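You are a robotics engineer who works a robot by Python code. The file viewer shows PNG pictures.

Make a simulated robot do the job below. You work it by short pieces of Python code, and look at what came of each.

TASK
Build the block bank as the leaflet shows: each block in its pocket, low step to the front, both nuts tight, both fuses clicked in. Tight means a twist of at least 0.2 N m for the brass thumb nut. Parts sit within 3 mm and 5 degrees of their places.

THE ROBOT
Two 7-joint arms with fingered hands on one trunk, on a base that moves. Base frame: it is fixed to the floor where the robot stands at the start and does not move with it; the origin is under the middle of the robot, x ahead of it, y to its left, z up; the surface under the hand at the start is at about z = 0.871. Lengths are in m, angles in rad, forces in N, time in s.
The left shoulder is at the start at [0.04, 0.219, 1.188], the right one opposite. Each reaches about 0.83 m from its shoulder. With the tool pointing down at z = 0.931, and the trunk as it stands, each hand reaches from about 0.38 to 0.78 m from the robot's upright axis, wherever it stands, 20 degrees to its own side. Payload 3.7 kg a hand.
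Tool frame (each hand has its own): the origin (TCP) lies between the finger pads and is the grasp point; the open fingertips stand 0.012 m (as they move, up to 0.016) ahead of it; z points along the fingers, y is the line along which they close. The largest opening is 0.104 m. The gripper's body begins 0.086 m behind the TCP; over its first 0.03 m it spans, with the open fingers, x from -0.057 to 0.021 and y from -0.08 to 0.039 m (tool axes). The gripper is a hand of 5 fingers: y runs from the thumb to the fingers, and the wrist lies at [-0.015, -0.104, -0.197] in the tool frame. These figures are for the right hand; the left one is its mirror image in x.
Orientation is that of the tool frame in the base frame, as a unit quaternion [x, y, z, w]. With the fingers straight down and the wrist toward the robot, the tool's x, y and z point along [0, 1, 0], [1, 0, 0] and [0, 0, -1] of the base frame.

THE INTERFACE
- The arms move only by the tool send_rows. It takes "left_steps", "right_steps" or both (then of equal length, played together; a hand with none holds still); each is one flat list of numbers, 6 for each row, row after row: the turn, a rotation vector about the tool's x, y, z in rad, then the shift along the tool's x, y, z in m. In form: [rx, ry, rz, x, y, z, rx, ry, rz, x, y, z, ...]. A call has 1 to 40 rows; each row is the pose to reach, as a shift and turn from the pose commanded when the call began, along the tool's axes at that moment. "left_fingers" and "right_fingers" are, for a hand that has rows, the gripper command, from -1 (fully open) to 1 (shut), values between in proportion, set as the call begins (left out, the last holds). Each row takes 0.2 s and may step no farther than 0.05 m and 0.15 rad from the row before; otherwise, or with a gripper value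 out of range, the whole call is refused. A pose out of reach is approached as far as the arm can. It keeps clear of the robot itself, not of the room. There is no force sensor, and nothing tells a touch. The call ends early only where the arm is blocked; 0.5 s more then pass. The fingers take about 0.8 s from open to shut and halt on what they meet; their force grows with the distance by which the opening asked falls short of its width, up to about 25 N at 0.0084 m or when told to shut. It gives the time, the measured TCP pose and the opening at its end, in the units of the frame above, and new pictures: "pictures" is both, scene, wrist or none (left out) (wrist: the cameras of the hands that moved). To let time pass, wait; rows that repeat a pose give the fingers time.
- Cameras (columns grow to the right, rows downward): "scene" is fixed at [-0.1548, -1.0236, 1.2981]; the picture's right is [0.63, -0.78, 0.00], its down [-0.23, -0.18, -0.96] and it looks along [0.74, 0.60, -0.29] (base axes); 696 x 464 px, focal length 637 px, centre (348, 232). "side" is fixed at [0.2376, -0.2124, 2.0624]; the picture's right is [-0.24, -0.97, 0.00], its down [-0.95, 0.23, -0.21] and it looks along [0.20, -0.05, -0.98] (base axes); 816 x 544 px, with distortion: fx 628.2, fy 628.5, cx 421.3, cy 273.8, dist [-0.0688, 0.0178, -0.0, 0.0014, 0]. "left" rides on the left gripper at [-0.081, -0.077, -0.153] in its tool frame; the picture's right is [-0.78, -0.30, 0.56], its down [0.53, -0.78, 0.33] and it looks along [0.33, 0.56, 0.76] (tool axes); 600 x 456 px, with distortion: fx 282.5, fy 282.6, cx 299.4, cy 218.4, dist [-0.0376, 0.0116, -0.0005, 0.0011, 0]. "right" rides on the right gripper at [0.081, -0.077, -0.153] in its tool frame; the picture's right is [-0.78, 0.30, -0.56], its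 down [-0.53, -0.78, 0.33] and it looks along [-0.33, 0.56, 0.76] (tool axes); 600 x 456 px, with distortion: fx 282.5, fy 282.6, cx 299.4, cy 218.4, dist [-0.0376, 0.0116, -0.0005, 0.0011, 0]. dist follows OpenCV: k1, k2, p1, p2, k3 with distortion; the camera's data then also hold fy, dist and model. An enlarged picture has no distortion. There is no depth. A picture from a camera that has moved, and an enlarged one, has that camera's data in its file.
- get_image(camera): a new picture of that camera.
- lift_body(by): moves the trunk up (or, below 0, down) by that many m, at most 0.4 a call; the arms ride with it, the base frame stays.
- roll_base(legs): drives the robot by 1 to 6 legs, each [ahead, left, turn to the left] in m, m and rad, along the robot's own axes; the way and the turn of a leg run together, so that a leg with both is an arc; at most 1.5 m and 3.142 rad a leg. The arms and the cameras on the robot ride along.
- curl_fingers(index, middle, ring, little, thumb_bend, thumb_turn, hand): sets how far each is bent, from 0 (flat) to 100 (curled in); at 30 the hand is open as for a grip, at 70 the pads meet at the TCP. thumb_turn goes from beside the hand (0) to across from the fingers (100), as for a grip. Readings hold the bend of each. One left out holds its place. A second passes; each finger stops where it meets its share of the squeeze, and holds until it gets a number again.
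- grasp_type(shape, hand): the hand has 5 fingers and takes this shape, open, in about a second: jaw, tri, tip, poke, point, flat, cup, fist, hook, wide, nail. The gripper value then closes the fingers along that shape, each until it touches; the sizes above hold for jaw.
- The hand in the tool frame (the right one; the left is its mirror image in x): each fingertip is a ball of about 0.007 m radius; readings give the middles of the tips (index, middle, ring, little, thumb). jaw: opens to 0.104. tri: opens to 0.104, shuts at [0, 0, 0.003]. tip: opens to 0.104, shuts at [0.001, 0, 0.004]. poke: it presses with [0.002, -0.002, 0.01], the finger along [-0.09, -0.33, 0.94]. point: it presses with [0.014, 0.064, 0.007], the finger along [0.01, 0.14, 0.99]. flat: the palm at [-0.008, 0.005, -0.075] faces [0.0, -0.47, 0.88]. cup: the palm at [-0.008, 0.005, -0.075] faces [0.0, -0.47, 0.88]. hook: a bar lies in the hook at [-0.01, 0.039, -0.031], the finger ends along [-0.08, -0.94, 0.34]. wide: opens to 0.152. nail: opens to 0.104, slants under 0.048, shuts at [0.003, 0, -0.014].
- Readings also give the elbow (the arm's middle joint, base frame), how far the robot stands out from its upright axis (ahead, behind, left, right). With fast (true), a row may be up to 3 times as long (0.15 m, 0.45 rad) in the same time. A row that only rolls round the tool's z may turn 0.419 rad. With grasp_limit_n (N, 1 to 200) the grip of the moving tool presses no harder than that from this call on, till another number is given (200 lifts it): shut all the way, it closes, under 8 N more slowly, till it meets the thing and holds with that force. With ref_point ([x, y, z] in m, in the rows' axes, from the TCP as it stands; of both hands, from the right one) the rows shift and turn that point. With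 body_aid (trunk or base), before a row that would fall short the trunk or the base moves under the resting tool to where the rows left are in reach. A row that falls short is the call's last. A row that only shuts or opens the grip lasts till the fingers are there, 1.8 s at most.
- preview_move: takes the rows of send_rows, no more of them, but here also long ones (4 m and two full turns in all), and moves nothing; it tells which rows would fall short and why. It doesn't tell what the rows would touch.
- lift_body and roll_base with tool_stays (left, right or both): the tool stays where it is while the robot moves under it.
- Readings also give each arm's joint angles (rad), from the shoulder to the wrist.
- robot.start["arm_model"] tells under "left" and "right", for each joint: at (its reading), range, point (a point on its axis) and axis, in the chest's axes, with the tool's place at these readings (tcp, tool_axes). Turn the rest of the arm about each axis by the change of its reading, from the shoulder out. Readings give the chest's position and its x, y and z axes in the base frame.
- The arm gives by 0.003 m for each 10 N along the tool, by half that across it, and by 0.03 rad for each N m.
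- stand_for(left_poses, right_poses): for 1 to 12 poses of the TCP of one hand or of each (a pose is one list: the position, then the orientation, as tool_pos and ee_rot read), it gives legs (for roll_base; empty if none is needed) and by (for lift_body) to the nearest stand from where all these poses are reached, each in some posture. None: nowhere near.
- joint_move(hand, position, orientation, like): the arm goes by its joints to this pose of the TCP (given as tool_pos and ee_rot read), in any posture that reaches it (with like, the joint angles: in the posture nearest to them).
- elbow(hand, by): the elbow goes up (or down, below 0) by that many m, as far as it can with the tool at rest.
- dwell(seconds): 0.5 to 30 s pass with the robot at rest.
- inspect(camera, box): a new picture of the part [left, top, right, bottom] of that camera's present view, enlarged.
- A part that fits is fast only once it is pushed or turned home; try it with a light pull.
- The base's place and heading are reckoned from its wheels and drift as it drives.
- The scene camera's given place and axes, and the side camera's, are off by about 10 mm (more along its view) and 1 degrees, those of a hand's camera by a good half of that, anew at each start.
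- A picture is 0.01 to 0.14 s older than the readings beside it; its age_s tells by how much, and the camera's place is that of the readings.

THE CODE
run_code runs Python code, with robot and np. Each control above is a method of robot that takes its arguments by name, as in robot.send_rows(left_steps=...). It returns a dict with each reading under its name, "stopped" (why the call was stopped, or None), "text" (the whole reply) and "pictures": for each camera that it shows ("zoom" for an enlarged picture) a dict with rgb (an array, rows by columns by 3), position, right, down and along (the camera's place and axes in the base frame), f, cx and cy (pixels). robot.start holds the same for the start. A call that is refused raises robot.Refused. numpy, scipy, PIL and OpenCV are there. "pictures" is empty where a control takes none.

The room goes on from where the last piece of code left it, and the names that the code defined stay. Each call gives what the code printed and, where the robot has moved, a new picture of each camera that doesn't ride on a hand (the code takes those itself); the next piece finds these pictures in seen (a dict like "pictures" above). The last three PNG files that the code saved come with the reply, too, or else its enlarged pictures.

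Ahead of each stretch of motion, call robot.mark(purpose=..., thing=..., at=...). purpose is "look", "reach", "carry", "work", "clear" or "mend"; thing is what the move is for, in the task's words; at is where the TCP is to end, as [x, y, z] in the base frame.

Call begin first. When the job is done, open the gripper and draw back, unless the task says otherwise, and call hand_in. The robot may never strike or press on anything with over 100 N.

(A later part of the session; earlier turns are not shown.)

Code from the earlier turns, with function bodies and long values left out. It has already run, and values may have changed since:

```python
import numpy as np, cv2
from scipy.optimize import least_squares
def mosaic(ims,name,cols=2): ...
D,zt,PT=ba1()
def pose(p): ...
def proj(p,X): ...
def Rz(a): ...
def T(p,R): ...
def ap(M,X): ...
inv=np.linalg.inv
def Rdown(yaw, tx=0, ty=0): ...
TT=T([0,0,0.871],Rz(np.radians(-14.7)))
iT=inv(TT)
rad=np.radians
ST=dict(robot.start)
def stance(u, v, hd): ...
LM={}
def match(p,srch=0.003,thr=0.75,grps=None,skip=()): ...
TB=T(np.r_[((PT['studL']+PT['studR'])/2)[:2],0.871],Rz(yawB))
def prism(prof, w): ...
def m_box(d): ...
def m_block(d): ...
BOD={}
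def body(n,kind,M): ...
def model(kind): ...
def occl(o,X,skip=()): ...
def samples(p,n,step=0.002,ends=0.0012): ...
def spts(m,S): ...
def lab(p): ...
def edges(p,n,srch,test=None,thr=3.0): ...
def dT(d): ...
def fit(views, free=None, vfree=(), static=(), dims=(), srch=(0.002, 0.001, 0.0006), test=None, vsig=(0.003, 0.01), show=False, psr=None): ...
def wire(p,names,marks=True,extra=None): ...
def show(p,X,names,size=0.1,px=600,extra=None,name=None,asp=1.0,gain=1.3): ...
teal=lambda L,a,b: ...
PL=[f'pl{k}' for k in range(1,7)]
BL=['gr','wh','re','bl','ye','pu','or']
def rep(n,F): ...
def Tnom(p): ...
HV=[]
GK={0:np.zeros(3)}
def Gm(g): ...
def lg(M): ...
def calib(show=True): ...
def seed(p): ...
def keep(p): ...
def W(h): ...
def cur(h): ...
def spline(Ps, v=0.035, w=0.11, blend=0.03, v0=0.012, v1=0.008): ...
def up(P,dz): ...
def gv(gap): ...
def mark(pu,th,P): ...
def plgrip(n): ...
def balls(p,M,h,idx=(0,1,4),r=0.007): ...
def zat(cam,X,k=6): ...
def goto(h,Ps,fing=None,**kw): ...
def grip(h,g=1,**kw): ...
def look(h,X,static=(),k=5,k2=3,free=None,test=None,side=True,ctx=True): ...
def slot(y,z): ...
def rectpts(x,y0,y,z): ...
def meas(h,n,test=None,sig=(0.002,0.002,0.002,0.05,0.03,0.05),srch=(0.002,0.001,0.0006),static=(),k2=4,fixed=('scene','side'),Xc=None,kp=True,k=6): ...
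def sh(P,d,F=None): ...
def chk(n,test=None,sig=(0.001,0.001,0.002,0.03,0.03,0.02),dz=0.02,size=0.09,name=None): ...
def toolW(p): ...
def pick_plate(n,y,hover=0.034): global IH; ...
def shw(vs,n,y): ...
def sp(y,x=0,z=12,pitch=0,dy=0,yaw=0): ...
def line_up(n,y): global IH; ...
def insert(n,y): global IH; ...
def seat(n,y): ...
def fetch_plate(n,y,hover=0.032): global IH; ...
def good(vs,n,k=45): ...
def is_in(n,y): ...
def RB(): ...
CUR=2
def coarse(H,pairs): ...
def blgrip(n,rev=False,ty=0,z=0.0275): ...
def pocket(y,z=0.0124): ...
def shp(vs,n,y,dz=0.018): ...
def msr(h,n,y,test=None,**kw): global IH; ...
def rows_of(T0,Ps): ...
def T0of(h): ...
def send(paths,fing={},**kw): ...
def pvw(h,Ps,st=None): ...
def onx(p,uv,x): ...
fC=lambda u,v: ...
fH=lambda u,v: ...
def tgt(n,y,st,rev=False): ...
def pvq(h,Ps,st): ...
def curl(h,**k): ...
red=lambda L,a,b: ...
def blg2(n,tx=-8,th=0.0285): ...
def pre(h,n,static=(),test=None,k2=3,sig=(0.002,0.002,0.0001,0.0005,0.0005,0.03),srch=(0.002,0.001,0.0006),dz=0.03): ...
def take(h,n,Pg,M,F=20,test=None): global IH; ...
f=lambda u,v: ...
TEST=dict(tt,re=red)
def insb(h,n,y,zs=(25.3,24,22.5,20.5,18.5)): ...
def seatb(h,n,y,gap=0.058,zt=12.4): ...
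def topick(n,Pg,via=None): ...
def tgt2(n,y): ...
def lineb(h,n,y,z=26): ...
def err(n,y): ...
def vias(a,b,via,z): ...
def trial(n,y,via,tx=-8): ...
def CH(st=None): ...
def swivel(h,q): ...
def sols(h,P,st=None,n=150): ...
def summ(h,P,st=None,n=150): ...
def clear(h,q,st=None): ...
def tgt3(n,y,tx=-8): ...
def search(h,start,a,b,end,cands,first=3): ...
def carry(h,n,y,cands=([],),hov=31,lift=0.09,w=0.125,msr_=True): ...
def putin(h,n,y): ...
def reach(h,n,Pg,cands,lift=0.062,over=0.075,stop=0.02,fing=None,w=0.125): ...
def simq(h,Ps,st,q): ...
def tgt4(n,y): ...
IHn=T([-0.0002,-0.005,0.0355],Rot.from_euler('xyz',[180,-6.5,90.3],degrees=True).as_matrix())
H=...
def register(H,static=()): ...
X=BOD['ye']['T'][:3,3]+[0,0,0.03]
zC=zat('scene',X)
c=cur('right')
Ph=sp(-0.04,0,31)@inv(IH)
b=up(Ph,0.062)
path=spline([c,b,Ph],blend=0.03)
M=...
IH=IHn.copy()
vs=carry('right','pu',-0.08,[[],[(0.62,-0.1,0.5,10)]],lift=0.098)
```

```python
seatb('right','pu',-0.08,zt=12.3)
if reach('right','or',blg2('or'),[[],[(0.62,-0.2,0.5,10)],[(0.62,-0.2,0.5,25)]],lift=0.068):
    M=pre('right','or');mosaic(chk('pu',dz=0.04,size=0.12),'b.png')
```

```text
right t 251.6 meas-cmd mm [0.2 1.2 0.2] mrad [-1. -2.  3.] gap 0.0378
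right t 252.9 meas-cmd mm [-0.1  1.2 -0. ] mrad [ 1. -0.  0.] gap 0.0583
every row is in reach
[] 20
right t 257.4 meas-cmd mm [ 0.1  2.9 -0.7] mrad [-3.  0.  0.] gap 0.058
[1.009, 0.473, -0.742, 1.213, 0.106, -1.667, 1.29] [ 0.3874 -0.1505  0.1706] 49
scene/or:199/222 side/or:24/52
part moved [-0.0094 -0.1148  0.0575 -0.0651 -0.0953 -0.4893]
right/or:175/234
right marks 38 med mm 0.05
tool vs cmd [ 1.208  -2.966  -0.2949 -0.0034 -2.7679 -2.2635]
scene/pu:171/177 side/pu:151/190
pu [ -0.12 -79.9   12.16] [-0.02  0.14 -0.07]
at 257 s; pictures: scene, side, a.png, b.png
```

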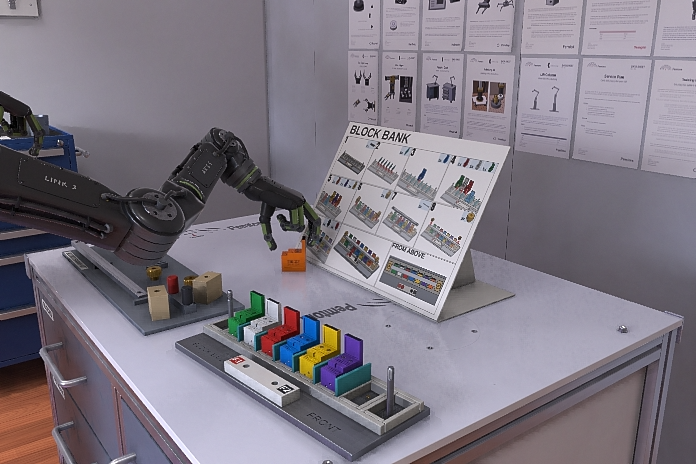

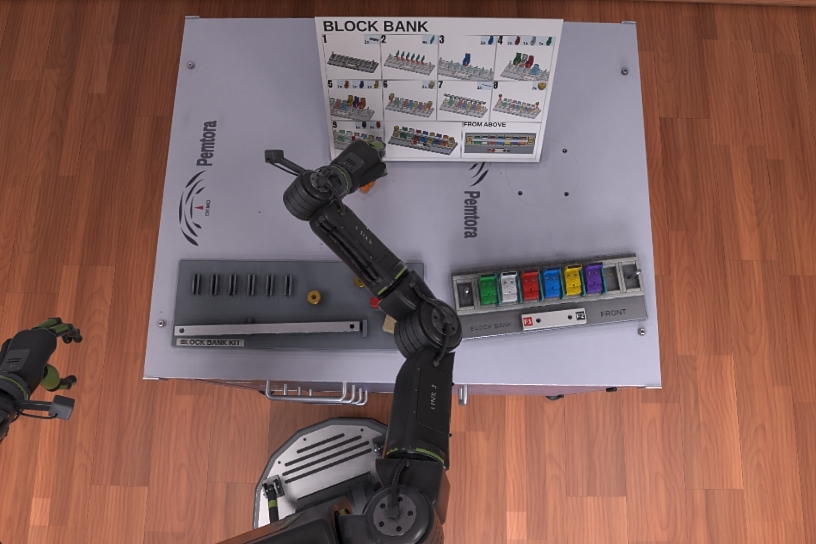

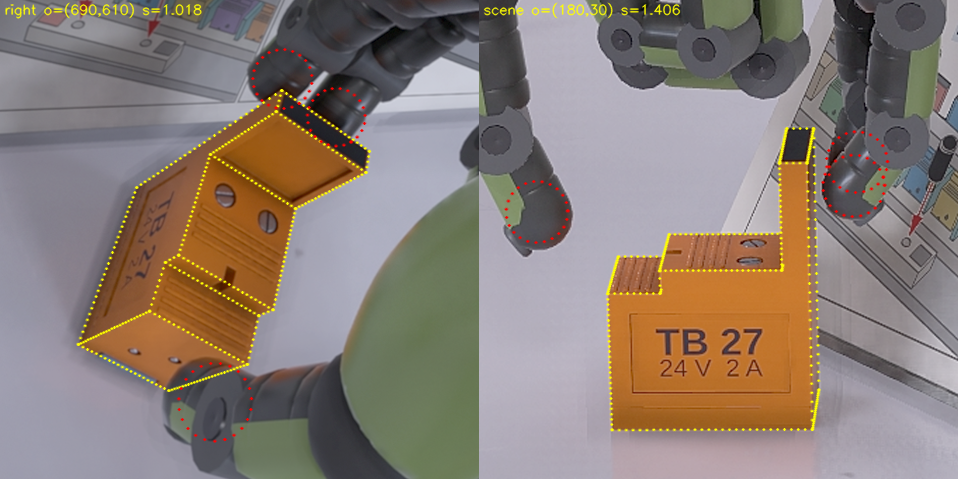

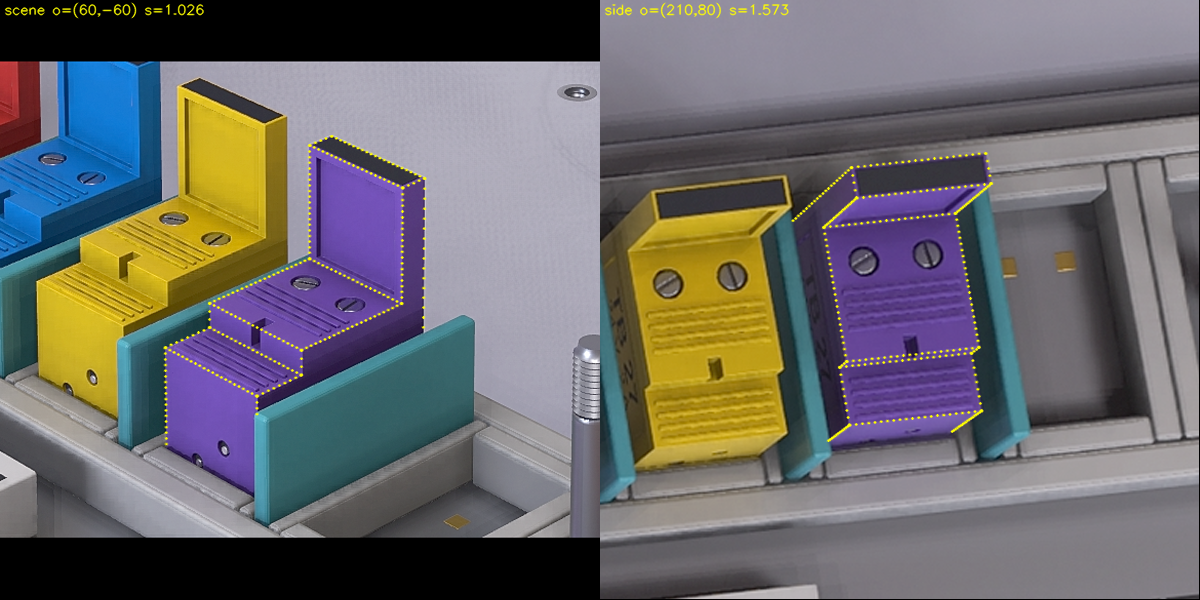

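```python
take('right','or',blg2('or'),M);IH=IHn.copy()
vs=carry('right','or',-0.12,[[],[(0.62,-0.25,0.5,10)]],lift=0.098)
if vs and good(vs,'or'): ok=putin('right','or',-0.12)
X=ap(TB,[0.0,-0.15,0.076]);show(zat('scene',X,7),X,[],0.08,px=500,name='b.png',gain=1.6)
```

```text
right t 258.9 meas-cmd mm [ 0.1  1.5 -1.6] mrad [-3.  0.  1.] gap 0.058
right t 260.0 meas-cmd mm [ 0.1  1.6 -1.4] mrad [-3.  0.  1.] gap 0.0403
[[0.0086, 0.0269, 0.0036], [-0.0093, 0.0261, 0.0042], [-0.0242, -0.0064, -0.0569], [-0.0358, -0.0085, -0.0627], [0.0004, -0.029, 0.0033]]
scene/or:164/203 side/or:16/48
part moved [ -1.0793  -0.0991   0.2025  -1.5029  -8.1109 -12.0173]
right/or:176/213
right marks 32 med mm 0.08
or [ 1.44 -6.22 35.6 ] [179.96  -7.49  90.86]
every row is in reach
[] 22
right t 265.5 meas-cmd mm [ 0.2  1.6 -2. ] mrad [5. 3. 0.] gap 0.036
[1.159, 1.944, -1.595, 1.349, 2.347, -0.555, -0.756] [0.0218, -0.455, 1.2252]
right/pl1:44/47 right/pl2:62/68 right/pl3:56/63 right/pl4:57/60 right/pl5:28/28
right marks 22 med mm 0.05
right/or:165/185 scene/or:166/187 side/or:87/157
or [  -1.02 -117.78   30.81] [0.68 0.6  0.02]
or [ 1.75 -5.75 35.69] [-179.5    -6.86   90.41]
right t 266.3 meas-cmd mm [-0.   0.5 -0.5] mrad [-0. -2.  3.] gap 0.0365
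right/pl1:41/44 right/pl2:45/60 right/pl3:53/59 right/pl4:58/59 right/pl5:27/27
right marks 19 med mm 0.08
right/or:163/184 scene/or:176/192 side/or:101/151
or [  -0.98 -119.24   26.27] [ 0.57 -0.07 -0.46]
or [ 2.08 -5.76 35.6 ] [-178.91   -6.93   90.84]
right t 267.6 meas-cmd mm [-0.4  1.2 -0.8] mrad [-1.  1. -0.] gap 0.0362
right/pl1:49/52 right/pl2:60/67 right/pl3:55/59 right/pl4:65/65 right/pl5:25/26
right marks 12 med mm 0.03
right/or:151/160 scene/or:129/149 side/or:87/131
or [  -0.16 -119.79   18.21] [ 0.08  0.06 -0.13]
or [ 2.19 -5.89 35.61] [-178.77   -7.04   90.98]
in
at 268 s; pictures: scene, side, a.png, b.png
```

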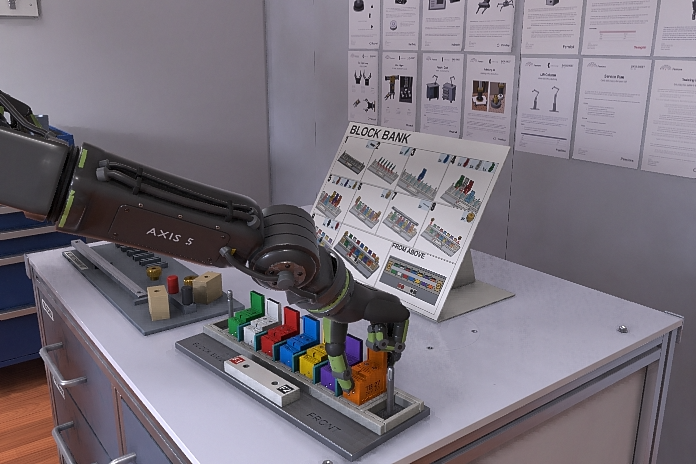

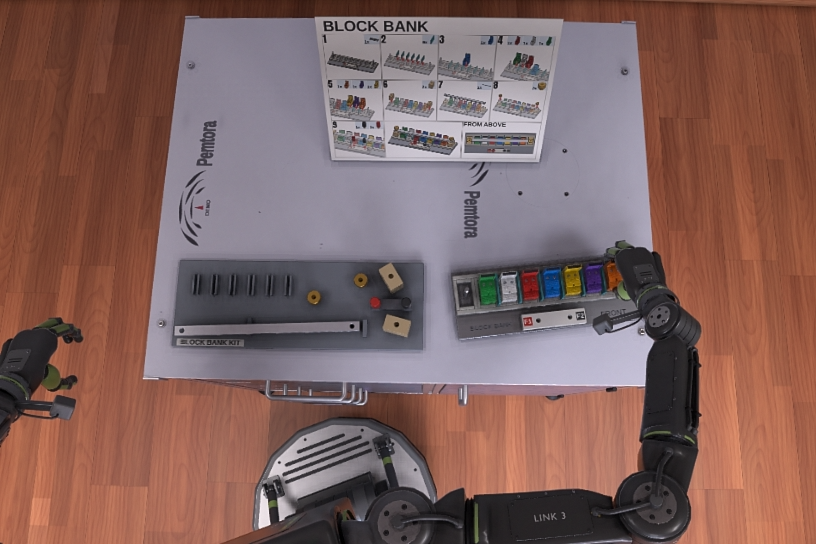

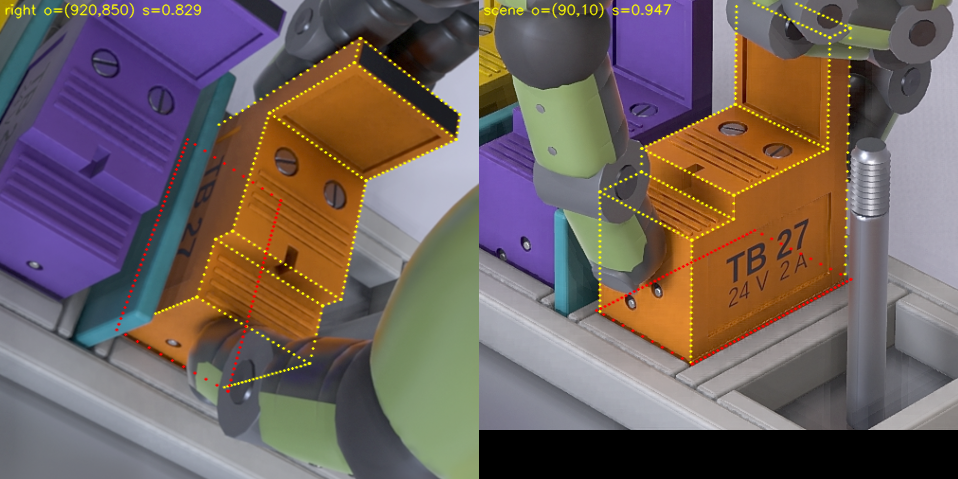

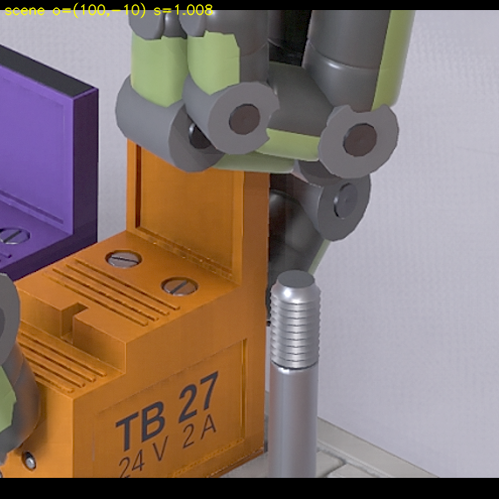

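```python
seatb('right','or',-0.12,zt=12.3)
def spg(n,tx,hc):
    a=rad(tx);return BOD[n]['T']@T([0.0035*np.sin(a),0,hc+0.0035*np.cos(a)],Rdown(0,a))
Pg=spg('spA',6,0.0322)@T([0,0.001,0],np.eye(3))
if reach('right','spA',Pg,[[],[(0.6,-0.3,0.5,10)]],lift=0.068,over=0.07,stop=0.022,fing=gv(0.055)):
    M=pre('right','spA',static=['spB'],dz=0.02);mosaic(chk('or',dz=0.04,size=0.12),'b.png')
    print([np.round(ap(inv(BOD['spA']['T'])@M,t)*1000,1) for t in ST['right_fingertips']],ap(inv(BOD['spA']['T']),PT['fuseK'])*1000)
```

```text
right t 268.3 meas-cmd mm [-0.4  1.1 -1.8] mrad [-1.  1.  2.] gap 0.0362
right t 269.6 meas-cmd mm [-0.3  0.9 -1.3] mrad [-1.  1. -0.] gap 0.0587
every row is in reach
[] 18
right t 273.6 meas-cmd mm [ 0.9  1.3 -2.1] mrad [-7.  0.  0.] gap 0.0548
[0.476, 1.206, -0.438, 2.084, 1.066, -1.304, 0.478] [ 0.2815 -0.3658  0.2184] 73
scene/spA:152/161 side/spA:28/76
part moved [ 0.5263  0.3912 -0.192  -0.0192  0.0454  0.9789]
right/spA:37/134 right/spB:130/162
right marks 26 med mm 0.08
tool vs cmd [ 1.5057  1.4847  0.0625  3.772  -4.7174 -0.6627]
scene/or:172/194 side/or:131/187
or [  -0.19 -120.24   12.13] [0.02 0.01 0.18]
[array([35.5,  9.9, 49.8]), array([37.1, -7.8, 49.5]), array([  1.1, -23.9, 113.2]), array([  0.9, -35. , 120.3]), array([-32.9,   0.7,  57.7])] [-57.3052  -0.0698  41.1461]
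at 274 s; pictures: scene, side, a.png, b.png
```

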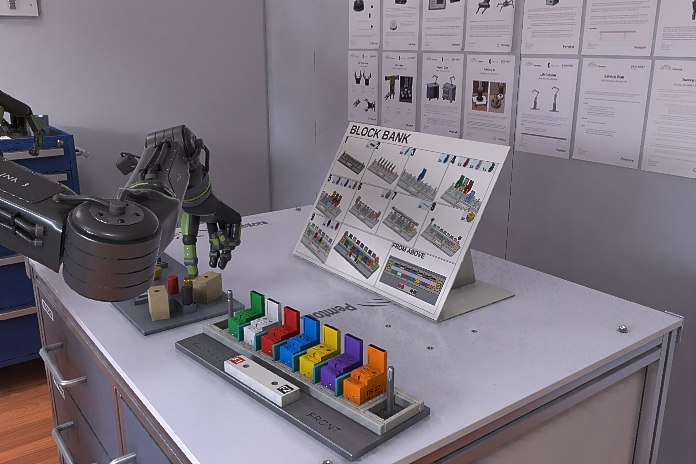

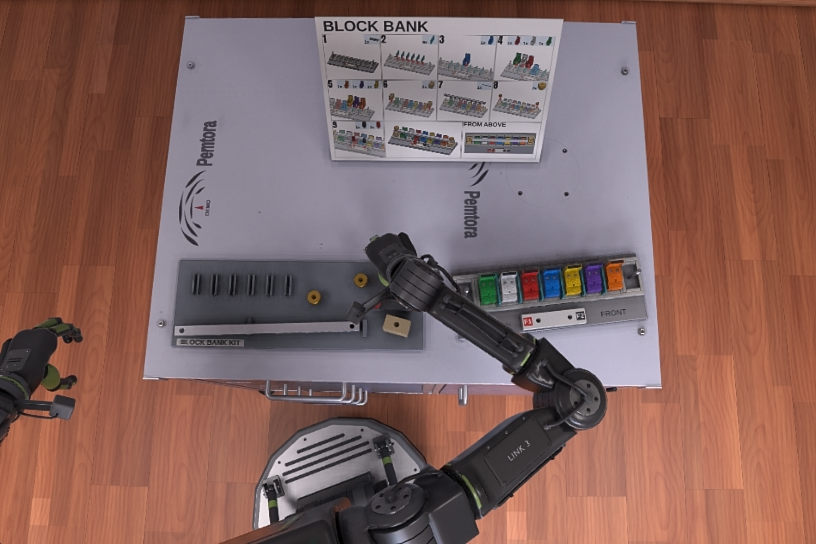

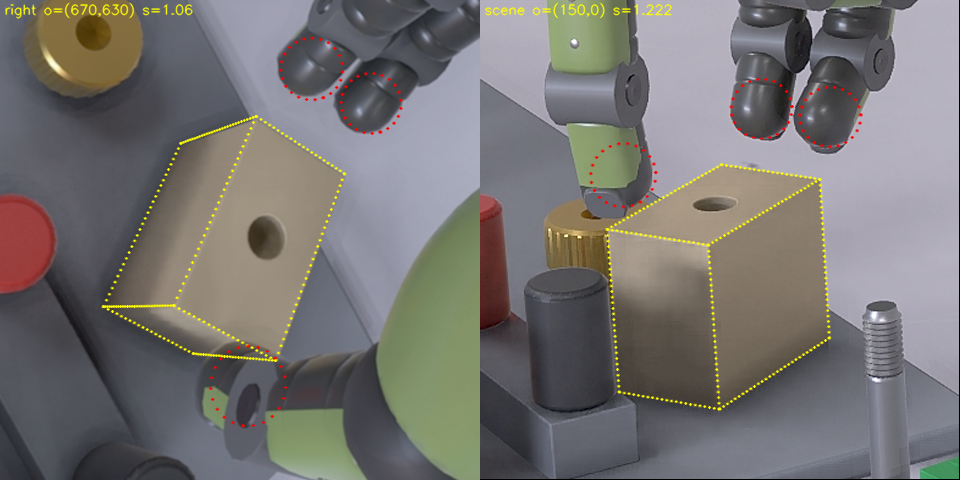

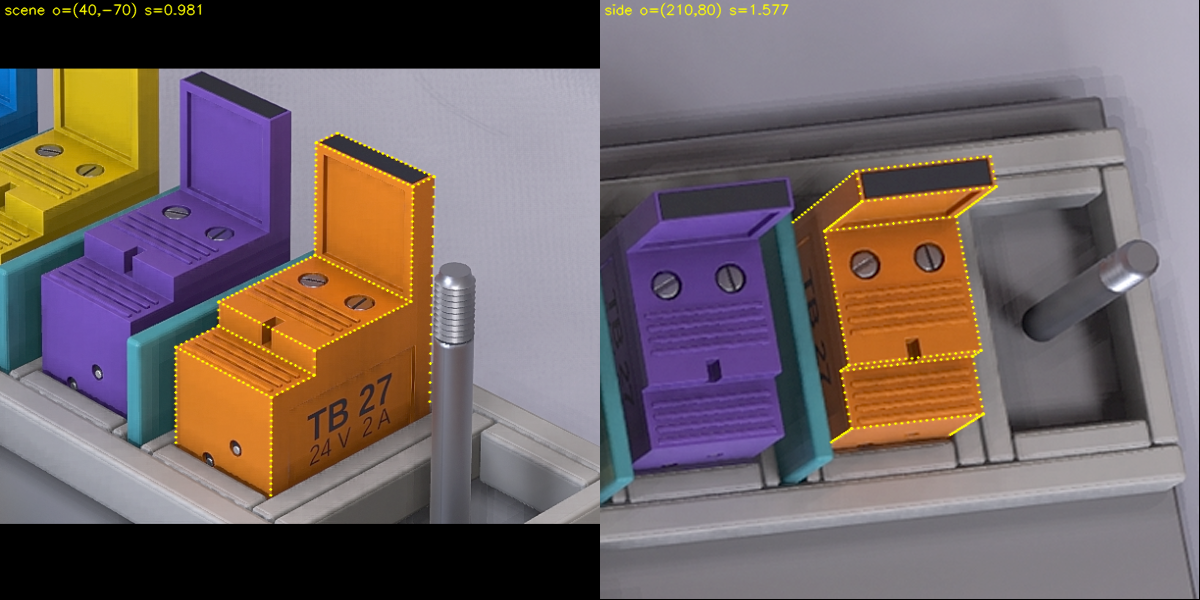

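```python
BOD['spA']['T']=TT@T([0.52648,-0.08185,0.0083],Rz(rad(31.7)))
Pg=spg('spA',6,0.0322)@T([0,0.001,0],np.eye(3))
take('right','spA',Pg,M)
IH=inv(spg('spA',6,0.0322))@BOD['spA']['T']
def msr(h,n,y,test=None,static=None,dz=0.025,**kw):
    global IH
    vs=meas(h,n,test,static=PL+BL if static is None else static,Xc=(cur(h)@IH)[:3,3]+[0,0,dz],**kw);IH=inv(cur(h))@BOD[n]['T'];shp(vs,n,y);return vs
vs=carry('right','spA',-0.16,[[]],hov=79,lift=0.098,msr_=False)
vs=msr('right','spA',-0.16,TEST,static=['or','pu','ye','bl'],dz=0.012,srch=(0.003,0.002,0.001,0.0006))
```

```text
right t 274.4 meas-cmd mm [ 1.2  1.5 -1.2] mrad [-7.  0.  0.] gap 0.0548
right t 275.9 meas-cmd mm [ 1.2  1.9 -1.3] mrad [-7.  0.  0.] gap 0.0395
[[0.008, 0.0268, 0.0037], [-0.0091, 0.0263, 0.0036], [-0.0248, -0.0068, -0.0608], [-0.0363, -0.0067, -0.0675], [0.0006, -0.028, 0.0023]]
scene/spA:121/141 side/spA:20/60
part moved [  0.8394   0.6111  -0.0512 -11.7281  17.1864 -13.7275]
right/spA:113/133
right marks 22 med mm 0.15
spA [-0.34  2.35 35.83] [179.94   5.28  90.53]
every row is in reach
[] 19
right t 280.2 meas-cmd mm [ 0.3  2.  -1.1] mrad [-6.  3.  3.] gap 0.0392
[0.808, 1.827, -1.138, 1.025, 2.213, -0.949, -0.672] [0.0724, -0.4596, 1.2366]
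right/or:159/195 right/pu:139/170 right/ye:151/195 right/bl:147/193
right marks 11 med mm 0.03
right/spA:113/133 scene/spA:142/148 side/spA:76/105
spA [  -1.4  -159.81   78.51] [ 0.03  1.44 -0.16]
spA [ 0.08  1.86 36.04] [-179.59    4.71   90.36]
at 280 s; pictures: scene, side, a.png
```

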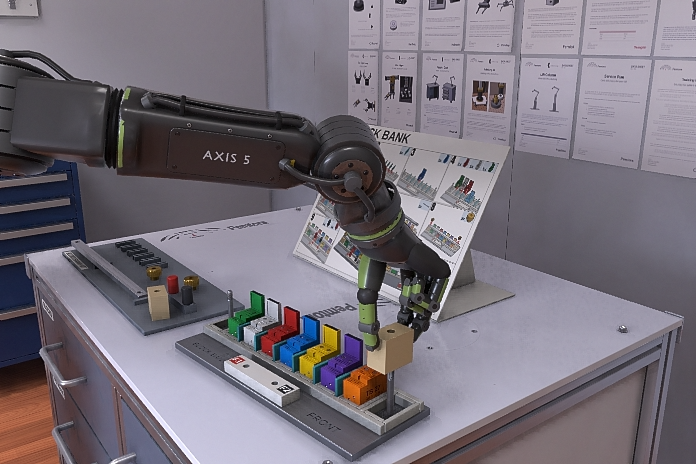

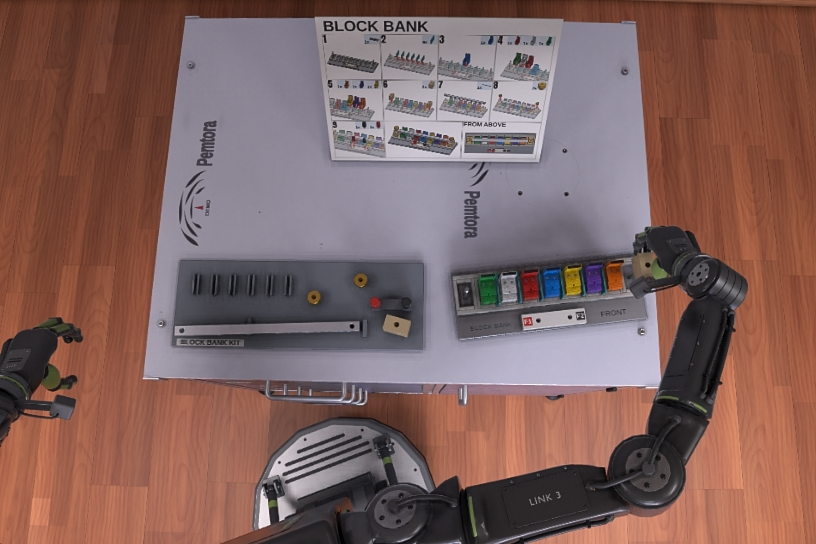

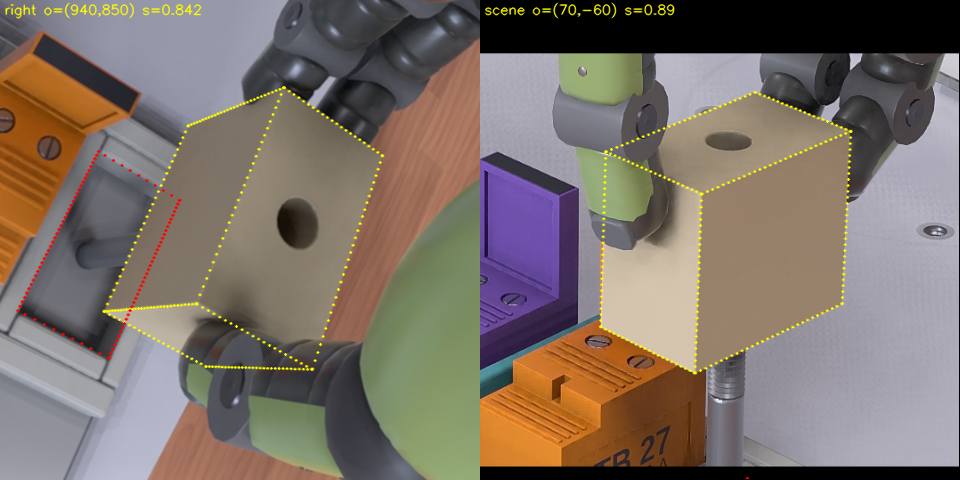

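```python
def thread(h,n,y,static):
    send({h:[sp(y,0,z)@inv(IH) for z in(77.3,76,74,71.5,68)]})
    vs=msr(h,n,y,TEST,static=static,dz=0.015,srch=(0.004,0.002,0.001,0.0006),sig=(0.002,0.002,0.004,0.05,0.06,0.05));e=err(n,y)
    if e[2]>69.5 or np.abs(e[3:5]).max()>2.5: print('NOT ON');return False
    goto(h,[sp(y,-0.1,26.5)@inv(IH)],v=0.012,v0=0.005,v1=0.004)
    vs=msr(h,n,y,TEST,static=static,dz=0.02,srch=(0.003,0.002,0.001,0.0006));e=err(n,y)
    if np.abs(e[:2]).max()>1.3 or np.abs(e[3:]).max()>1.8: print('not lined up');return False
    send({h:[sp(y,-0.1,z)@inv(IH) for z in(25.3,24,22.5,20.5,18.5)]})
    vs=msr(h,n,y,TEST,static=static,dz=0.025,srch=(0.004,0.002,0.001,0.0006),sig=(0.002,0.002,0.004,0.05,0.06,0.05));e=err(n,y)
    ok=e[2]<20.5 and np.abs(e[3:5]).max()<2;print('in' if ok else 'NOT IN');return ok
ok=thread('right','spA',-0.16,['or','pu','ye','bl'])
```

```text
right t 281.6 meas-cmd mm [ 1.   0.7 -0.4] mrad [-4.  3.  1.] gap 0.0391
right/or:158/195 right/pu:137/169 right/ye:154/194 right/bl:155/191
right marks 10 med mm 0.02
right/spA:110/134 scene/spA:133/145 side/spA:96/123
spA [  -0.51 -159.86   68.55] [-0.17 -0.01 -0.2 ]
spA [-0.07  1.86 35.95] [-179.8     4.8    90.42]
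right t 282.9 meas-cmd mm [ 1.5  1.4 -1.8] mrad [ 1. -0. -4.] gap 0.0391
right/or:162/194 right/pu:148/169 right/ye:162/194 right/bl:149/176
right marks 9 med mm 0.02
right/spA:118/137 scene/spA:135/143 side/spA:83/122
spA [   0.27 -159.79   26.11] [ 0.34 -0.18 -0.36]
spA [ 0.02  1.9  36.25] [-179.67    4.72   90.49]
right t 284.1 meas-cmd mm [-0.2  1.  -0.5] mrad [ 2.  2. -1.] gap 0.0391
right/or:167/194 right/pu:146/169 right/ye:165/194 right/bl:154/173
right marks 8 med mm 0.02
right/spA:86/96 scene/spA:89/99 side/spA:54/91
spA [   0.01 -159.7    19.17] [-0.35 -0.09  0.14]
spA [-0.15  2.04 35.94] [179.91   5.    90.56]
in
at 284 s; pictures: scene, side, a.png
```

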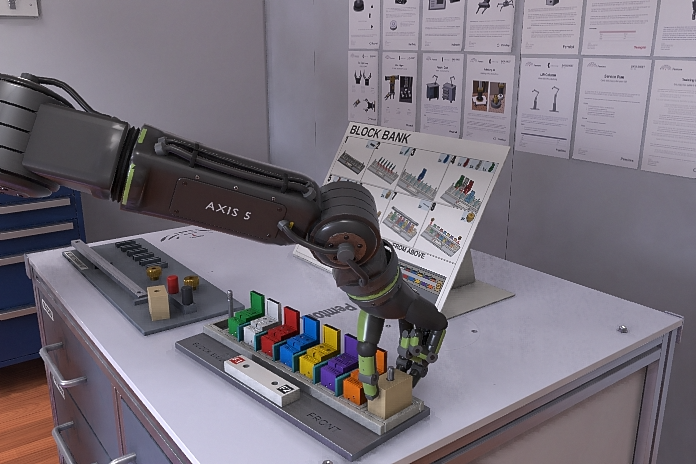

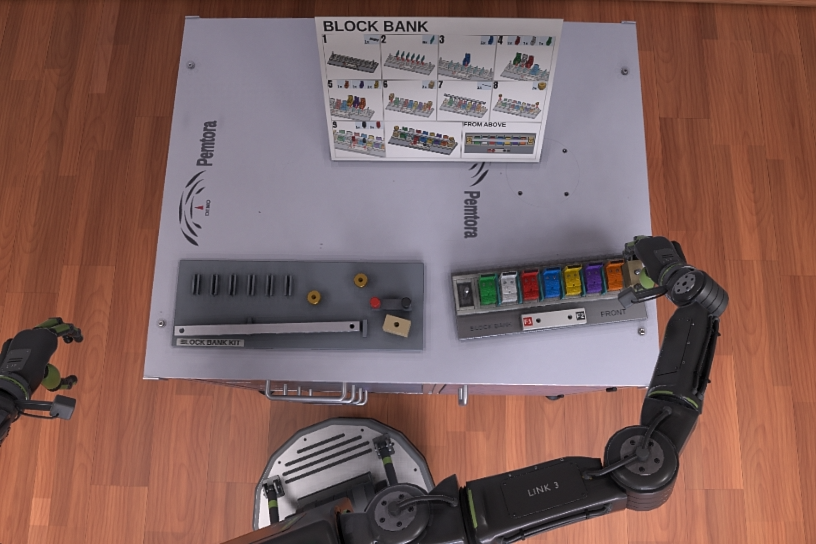

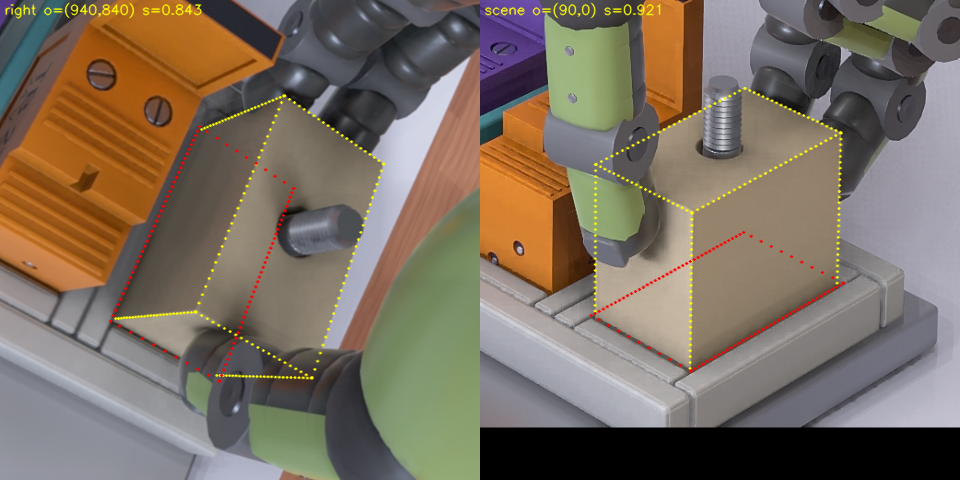

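```python
seatb('right','spA',-0.16,gap=0.057,zt=12.3)
Pg=spg('spB',-3,0.034)
if reach('right','spB',Pg,[[],[(0.55,-0.3,0.5,0)]],lift=0.062,over=0.07,stop=0.022):
    B0=BOD['spB']['T'].copy()
    M=pre('right','spB',dz=0.02,sig=(0.0004,0.0004,0.0001,0.0005,0.0005,0.01));mosaic(chk('spA',dz=0.03,size=0.12),'b.png')
```

```text
right t 284.8 meas-cmd mm [ 0.4  1.1 -0.2] mrad [ 0.  1. -3.] gap 0.0389
right t 286.1 meas-cmd mm [ 0.5  1.3 -0.1] mrad [ 0.  3. -3.] gap 0.058
every row is in reach
[] 19
right t 290.4 meas-cmd mm [ 1.3  2.5 -1.2] mrad [-2.  4. -2.] gap 0.0571
[0.738, 1.688, -0.998, 2.196, 1.887, -0.695, -0.618] [ 0.218  -0.4194  0.3376] 102
scene/spB:112/156 side/spB:58/99
part moved [-0.114   0.0899  0.0392 -0.0763  0.0256 -0.2534]
right/spB:111/139
right marks 9 med mm 0.02
tool vs cmd [0.1718 2.6995 0.2083 3.0951 2.4388 1.8185]
scene/spA:108/112 side/spA:88/112
spA [  -0.25 -160.14   12.3 ] [0.15 0.12 1.03]
at 290 s; pictures: scene, side, a.png, b.png
```

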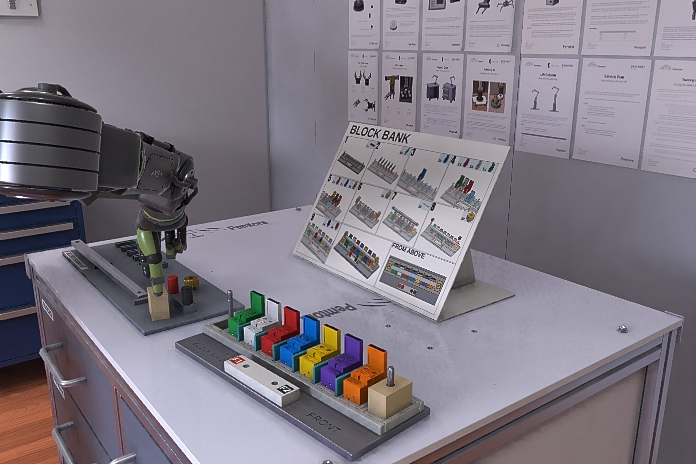

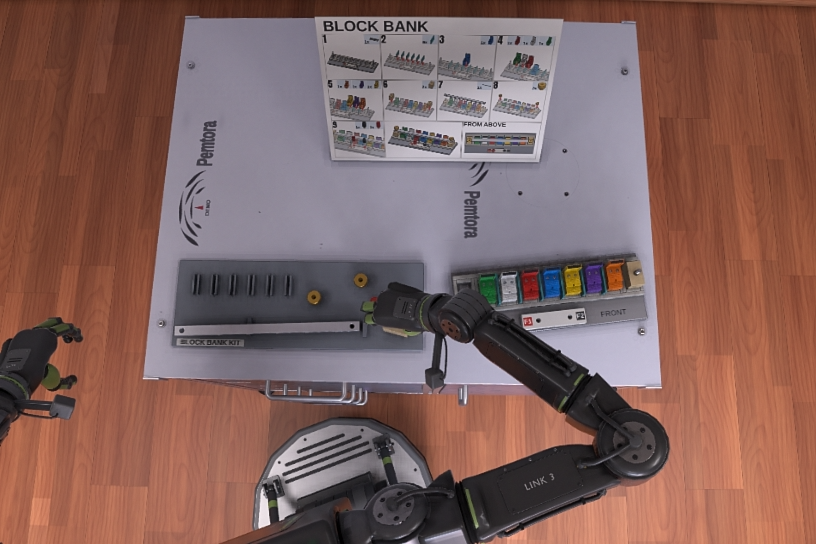

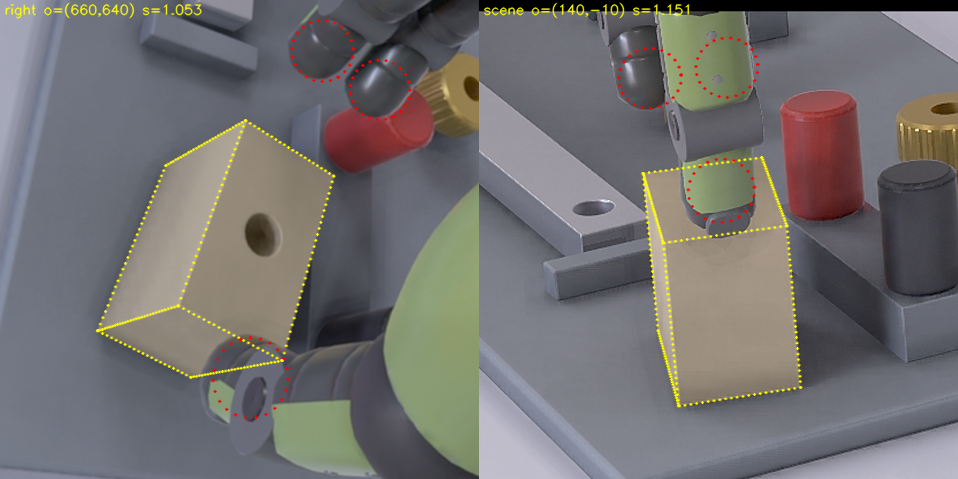

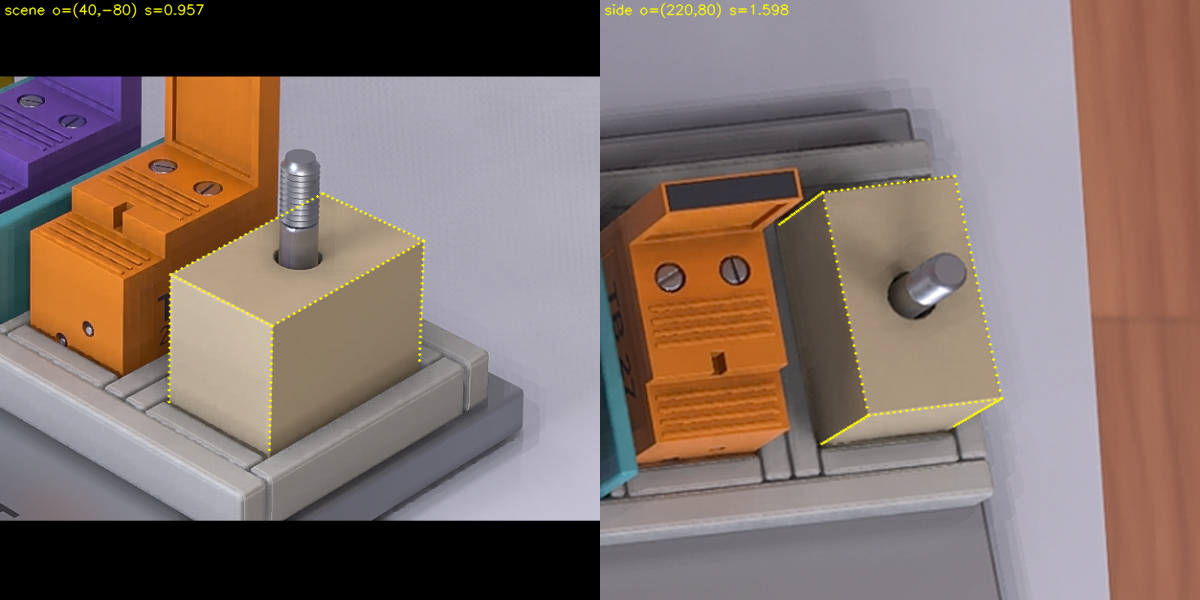

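```python
Pg=spg('spB',-3,0.034);Ig=inv(Pg)@BOD['spB']['T'];take('right','spB',Pg,M);IH=Ig
carry('right','spB',0.16,[[],[(0.52,-0.16,0.5,10)]],hov=79,lift=0.092,msr_=False)
vs=msr('right','spB',0.16,TEST,static=['gr','wh','re'],dz=0.012,srch=(0.004,0.002,0.001,0.0006))
if good(vs,'spB'): ok=thread('right','spB',0.16,['gr','wh','re'])
X=ap(TB,[0.02,0.133,0.078]);show(zat('scene',X,8),X,['gr'],0.07,px=500,name='b.png',gain=1.6)
```

```text
right t 291.1 meas-cmd mm [ 1.3  1.1 -0.3] mrad [-2.  4. -2.] gap 0.0571
right t 292.6 meas-cmd mm [ 1.   1.1 -0. ] mrad [-2.  4. -2.] gap 0.0386
[[0.0089, 0.0267, 0.0034], [-0.0088, 0.0269, 0.0033], [-0.0249, -0.0069, -0.0611], [-0.0362, -0.0077, -0.0657], [0.0006, -0.0282, 0.003]]
scene/spB:127/151 side/spB:62/93
part moved [-1.6057  0.1017  0.0648 -0.187  -4.3496 -5.5442]
right/spB:120/138
right marks 8 med mm 0.02
spB [-0.35 -2.62 38.03] [179.86  -2.58  90.19]
every row is in reach
[] 15
right t 296.1 meas-cmd mm [0.1 2.2 0.2] mrad [ 0. -2. -0.] gap 0.0376
[0.723, 1.986, -0.962, 2.281, 1.079, -0.721, 0.986] [0.0428, -0.4488, 1.2777]
right/gr:50/66 right/wh:37/46 right/re:42/51
right marks 56 med mm 0.07
right/spB:116/130 scene/spB:130/149 side/spB:31/101
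spB [ -0.68 160.82  78.84] [ 0.07 -0.43 -0.31]
spB [-0.54 -2.47 38.35] [179.96  -2.62  90.39]
right t 297.5 meas-cmd mm [ 0.5  1.6 -0.1] mrad [-5. -0. -3.] gap 0.0376
right/gr:52/74 right/wh:31/43 right/re:46/57
right marks 53 med mm 0.08
right/spB:113/126 scene/spB:133/151 side/spB:31/84
spB [ -0.29 159.71  67.81] [-0.26 -0.03 -0.26]
spB [-0.5  -2.5  38.28] [-180.     -2.63   90.38]
right t 298.8 meas-cmd mm [ 0.6  1.5 -0.6] mrad [ 1.  3. -1.] gap 0.0376
right/gr:49/60 right/wh:35/51 right/re:69/87
right marks 45 med mm 0.06
right/spB:112/125 scene/spB:94/124 side/spB:44/101
spB [ -0.31 160.35  26.4 ] [-0.03  0.57  0.1 ]
spB [-0.51 -2.52 38.12] [179.79  -2.74  90.48]
right t 300.1 meas-cmd mm [ 1.5  1.1 -1. ] mrad [1. 2. 0.] gap 0.0376
right/gr:55/64 right/wh:39/50 right/re:67/86
right marks 43 med mm 0.06
right/spB:84/98 scene/spB:83/99 side/spB:17/69
spB [  0.55 159.81  18.23] [ 0.34 -0.24 -0.08]
spB [-0.32 -2.53 38.17] [-179.9    -2.6    90.67]
in
at 300 s; pictures: scene, side, a.png, b.png
```

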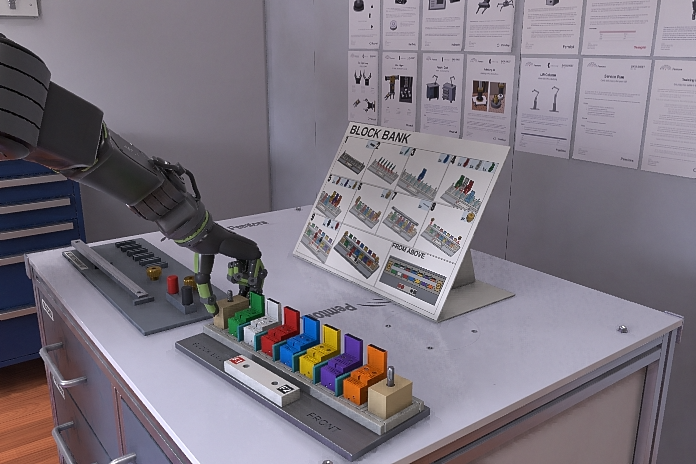

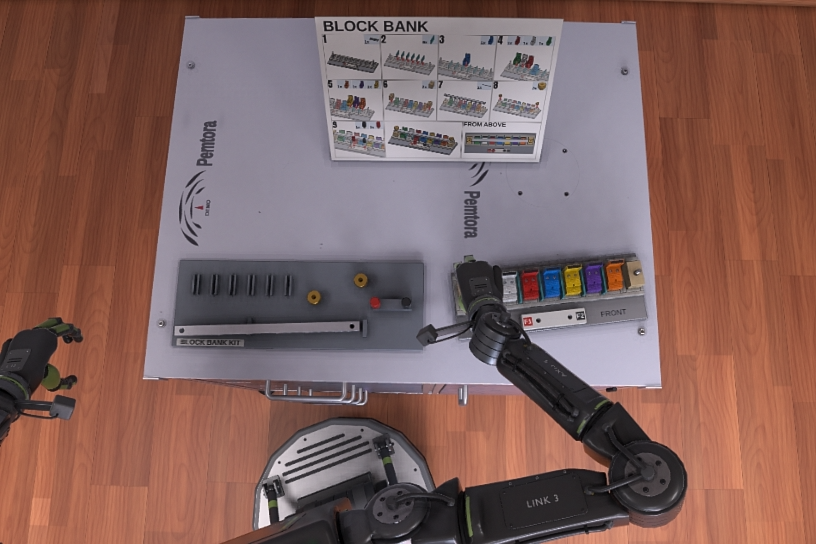

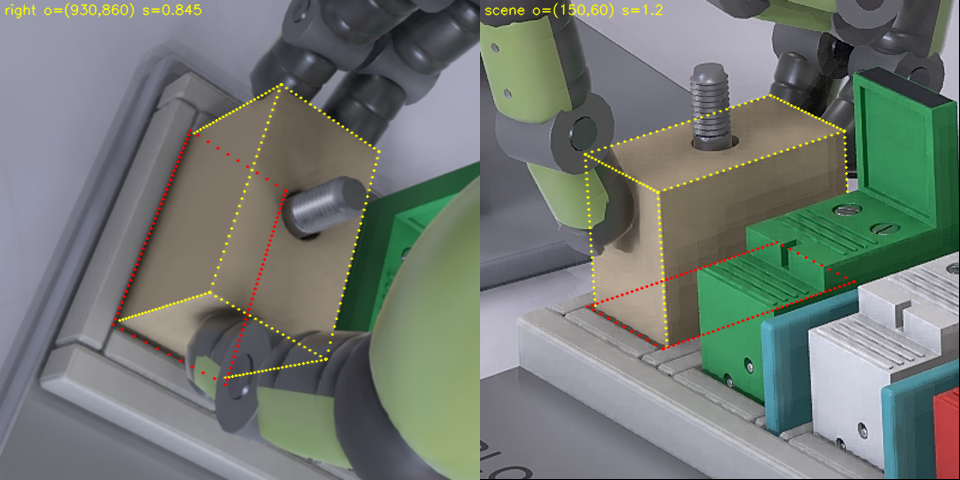

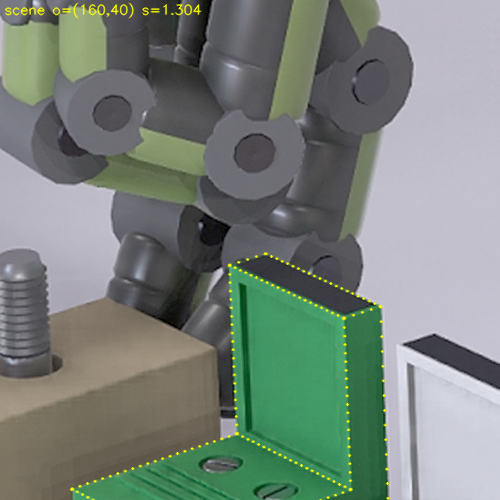

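```python
seatb('right','spB',0.16,gap=0.057,zt=12.4)
c=cur('right');goto('right',[up(c,0.07)],gv(0.03)) if False else goto('right',[up(c,0.07)])
print(ap(inv(BOD['bar']['T']),PT['barL'])*1000,ap(inv(BOD['bar']['T']),PT['barR'])*1000)
def barg(B,s,hc=0.0055): return B@T([0,s*0.159,hc+0.0035],Rdown(0))
B0=BOD['bar']['T'].copy();e=lg(iT@B0);Bl=TT@T([e[0],e[1],0.0178],Rz(rad(3)))
Bs=[up(Bl,0.05),Bl,up(Bl,0.085),sp(0,0,100),sp(0,0,55)]
def pv2(PL_,PR_,st=None):
    Gi=inv(Gm(GK[CUR]))
    if st is not None: Gi=Gi@RB()@inv(st)
    t=robot.preview_move(left_steps=rows_of(T0of('left'),[Gi@P for P in PL_]),right_steps=rows_of(T0of('right'),[Gi@P for P in PR_]))['text']
    t=[x for x in t.split('\n') if 'fingertips' not in x];print(t);return t[0].startswith('every')
for st in [(0.0,-0.20,5),(0.0,-0.17,0),(0.0,-0.2,12)]:
    S=stance(*st);pv2([cur('left')]+[barg(B,1) for B in Bs],[cur('right')]+[barg(B,-1) for B in Bs],S)
mosaic(chk('spB',dz=0.03,size=0.12),'b.png')
```

```text
right t 300.8 meas-cmd mm [ 1.2  1.  -0.1] mrad [1. 2. 0.] gap 0.0376
right t 302.1 meas-cmd mm [1.  0.9 0.1] mrad [1. 2. 0.] gap 0.0574
right t 303.5 meas-cmd mm [ 0.4  1.3 -1.2] mrad [1. 2. 0.] gap 0.0574
[  0.1835 160.1283   9.8247] [  -0.0096 -160.0747    9.7167]
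['every row is in reach']
['every row is in reach']
['every row is in reach']
scene/spB:98/102 side/spB:50/70
spB [ -0.41 159.86  12.38] [0.27 0.04 0.25]
at 303 s; pictures: scene, side, b.png
```

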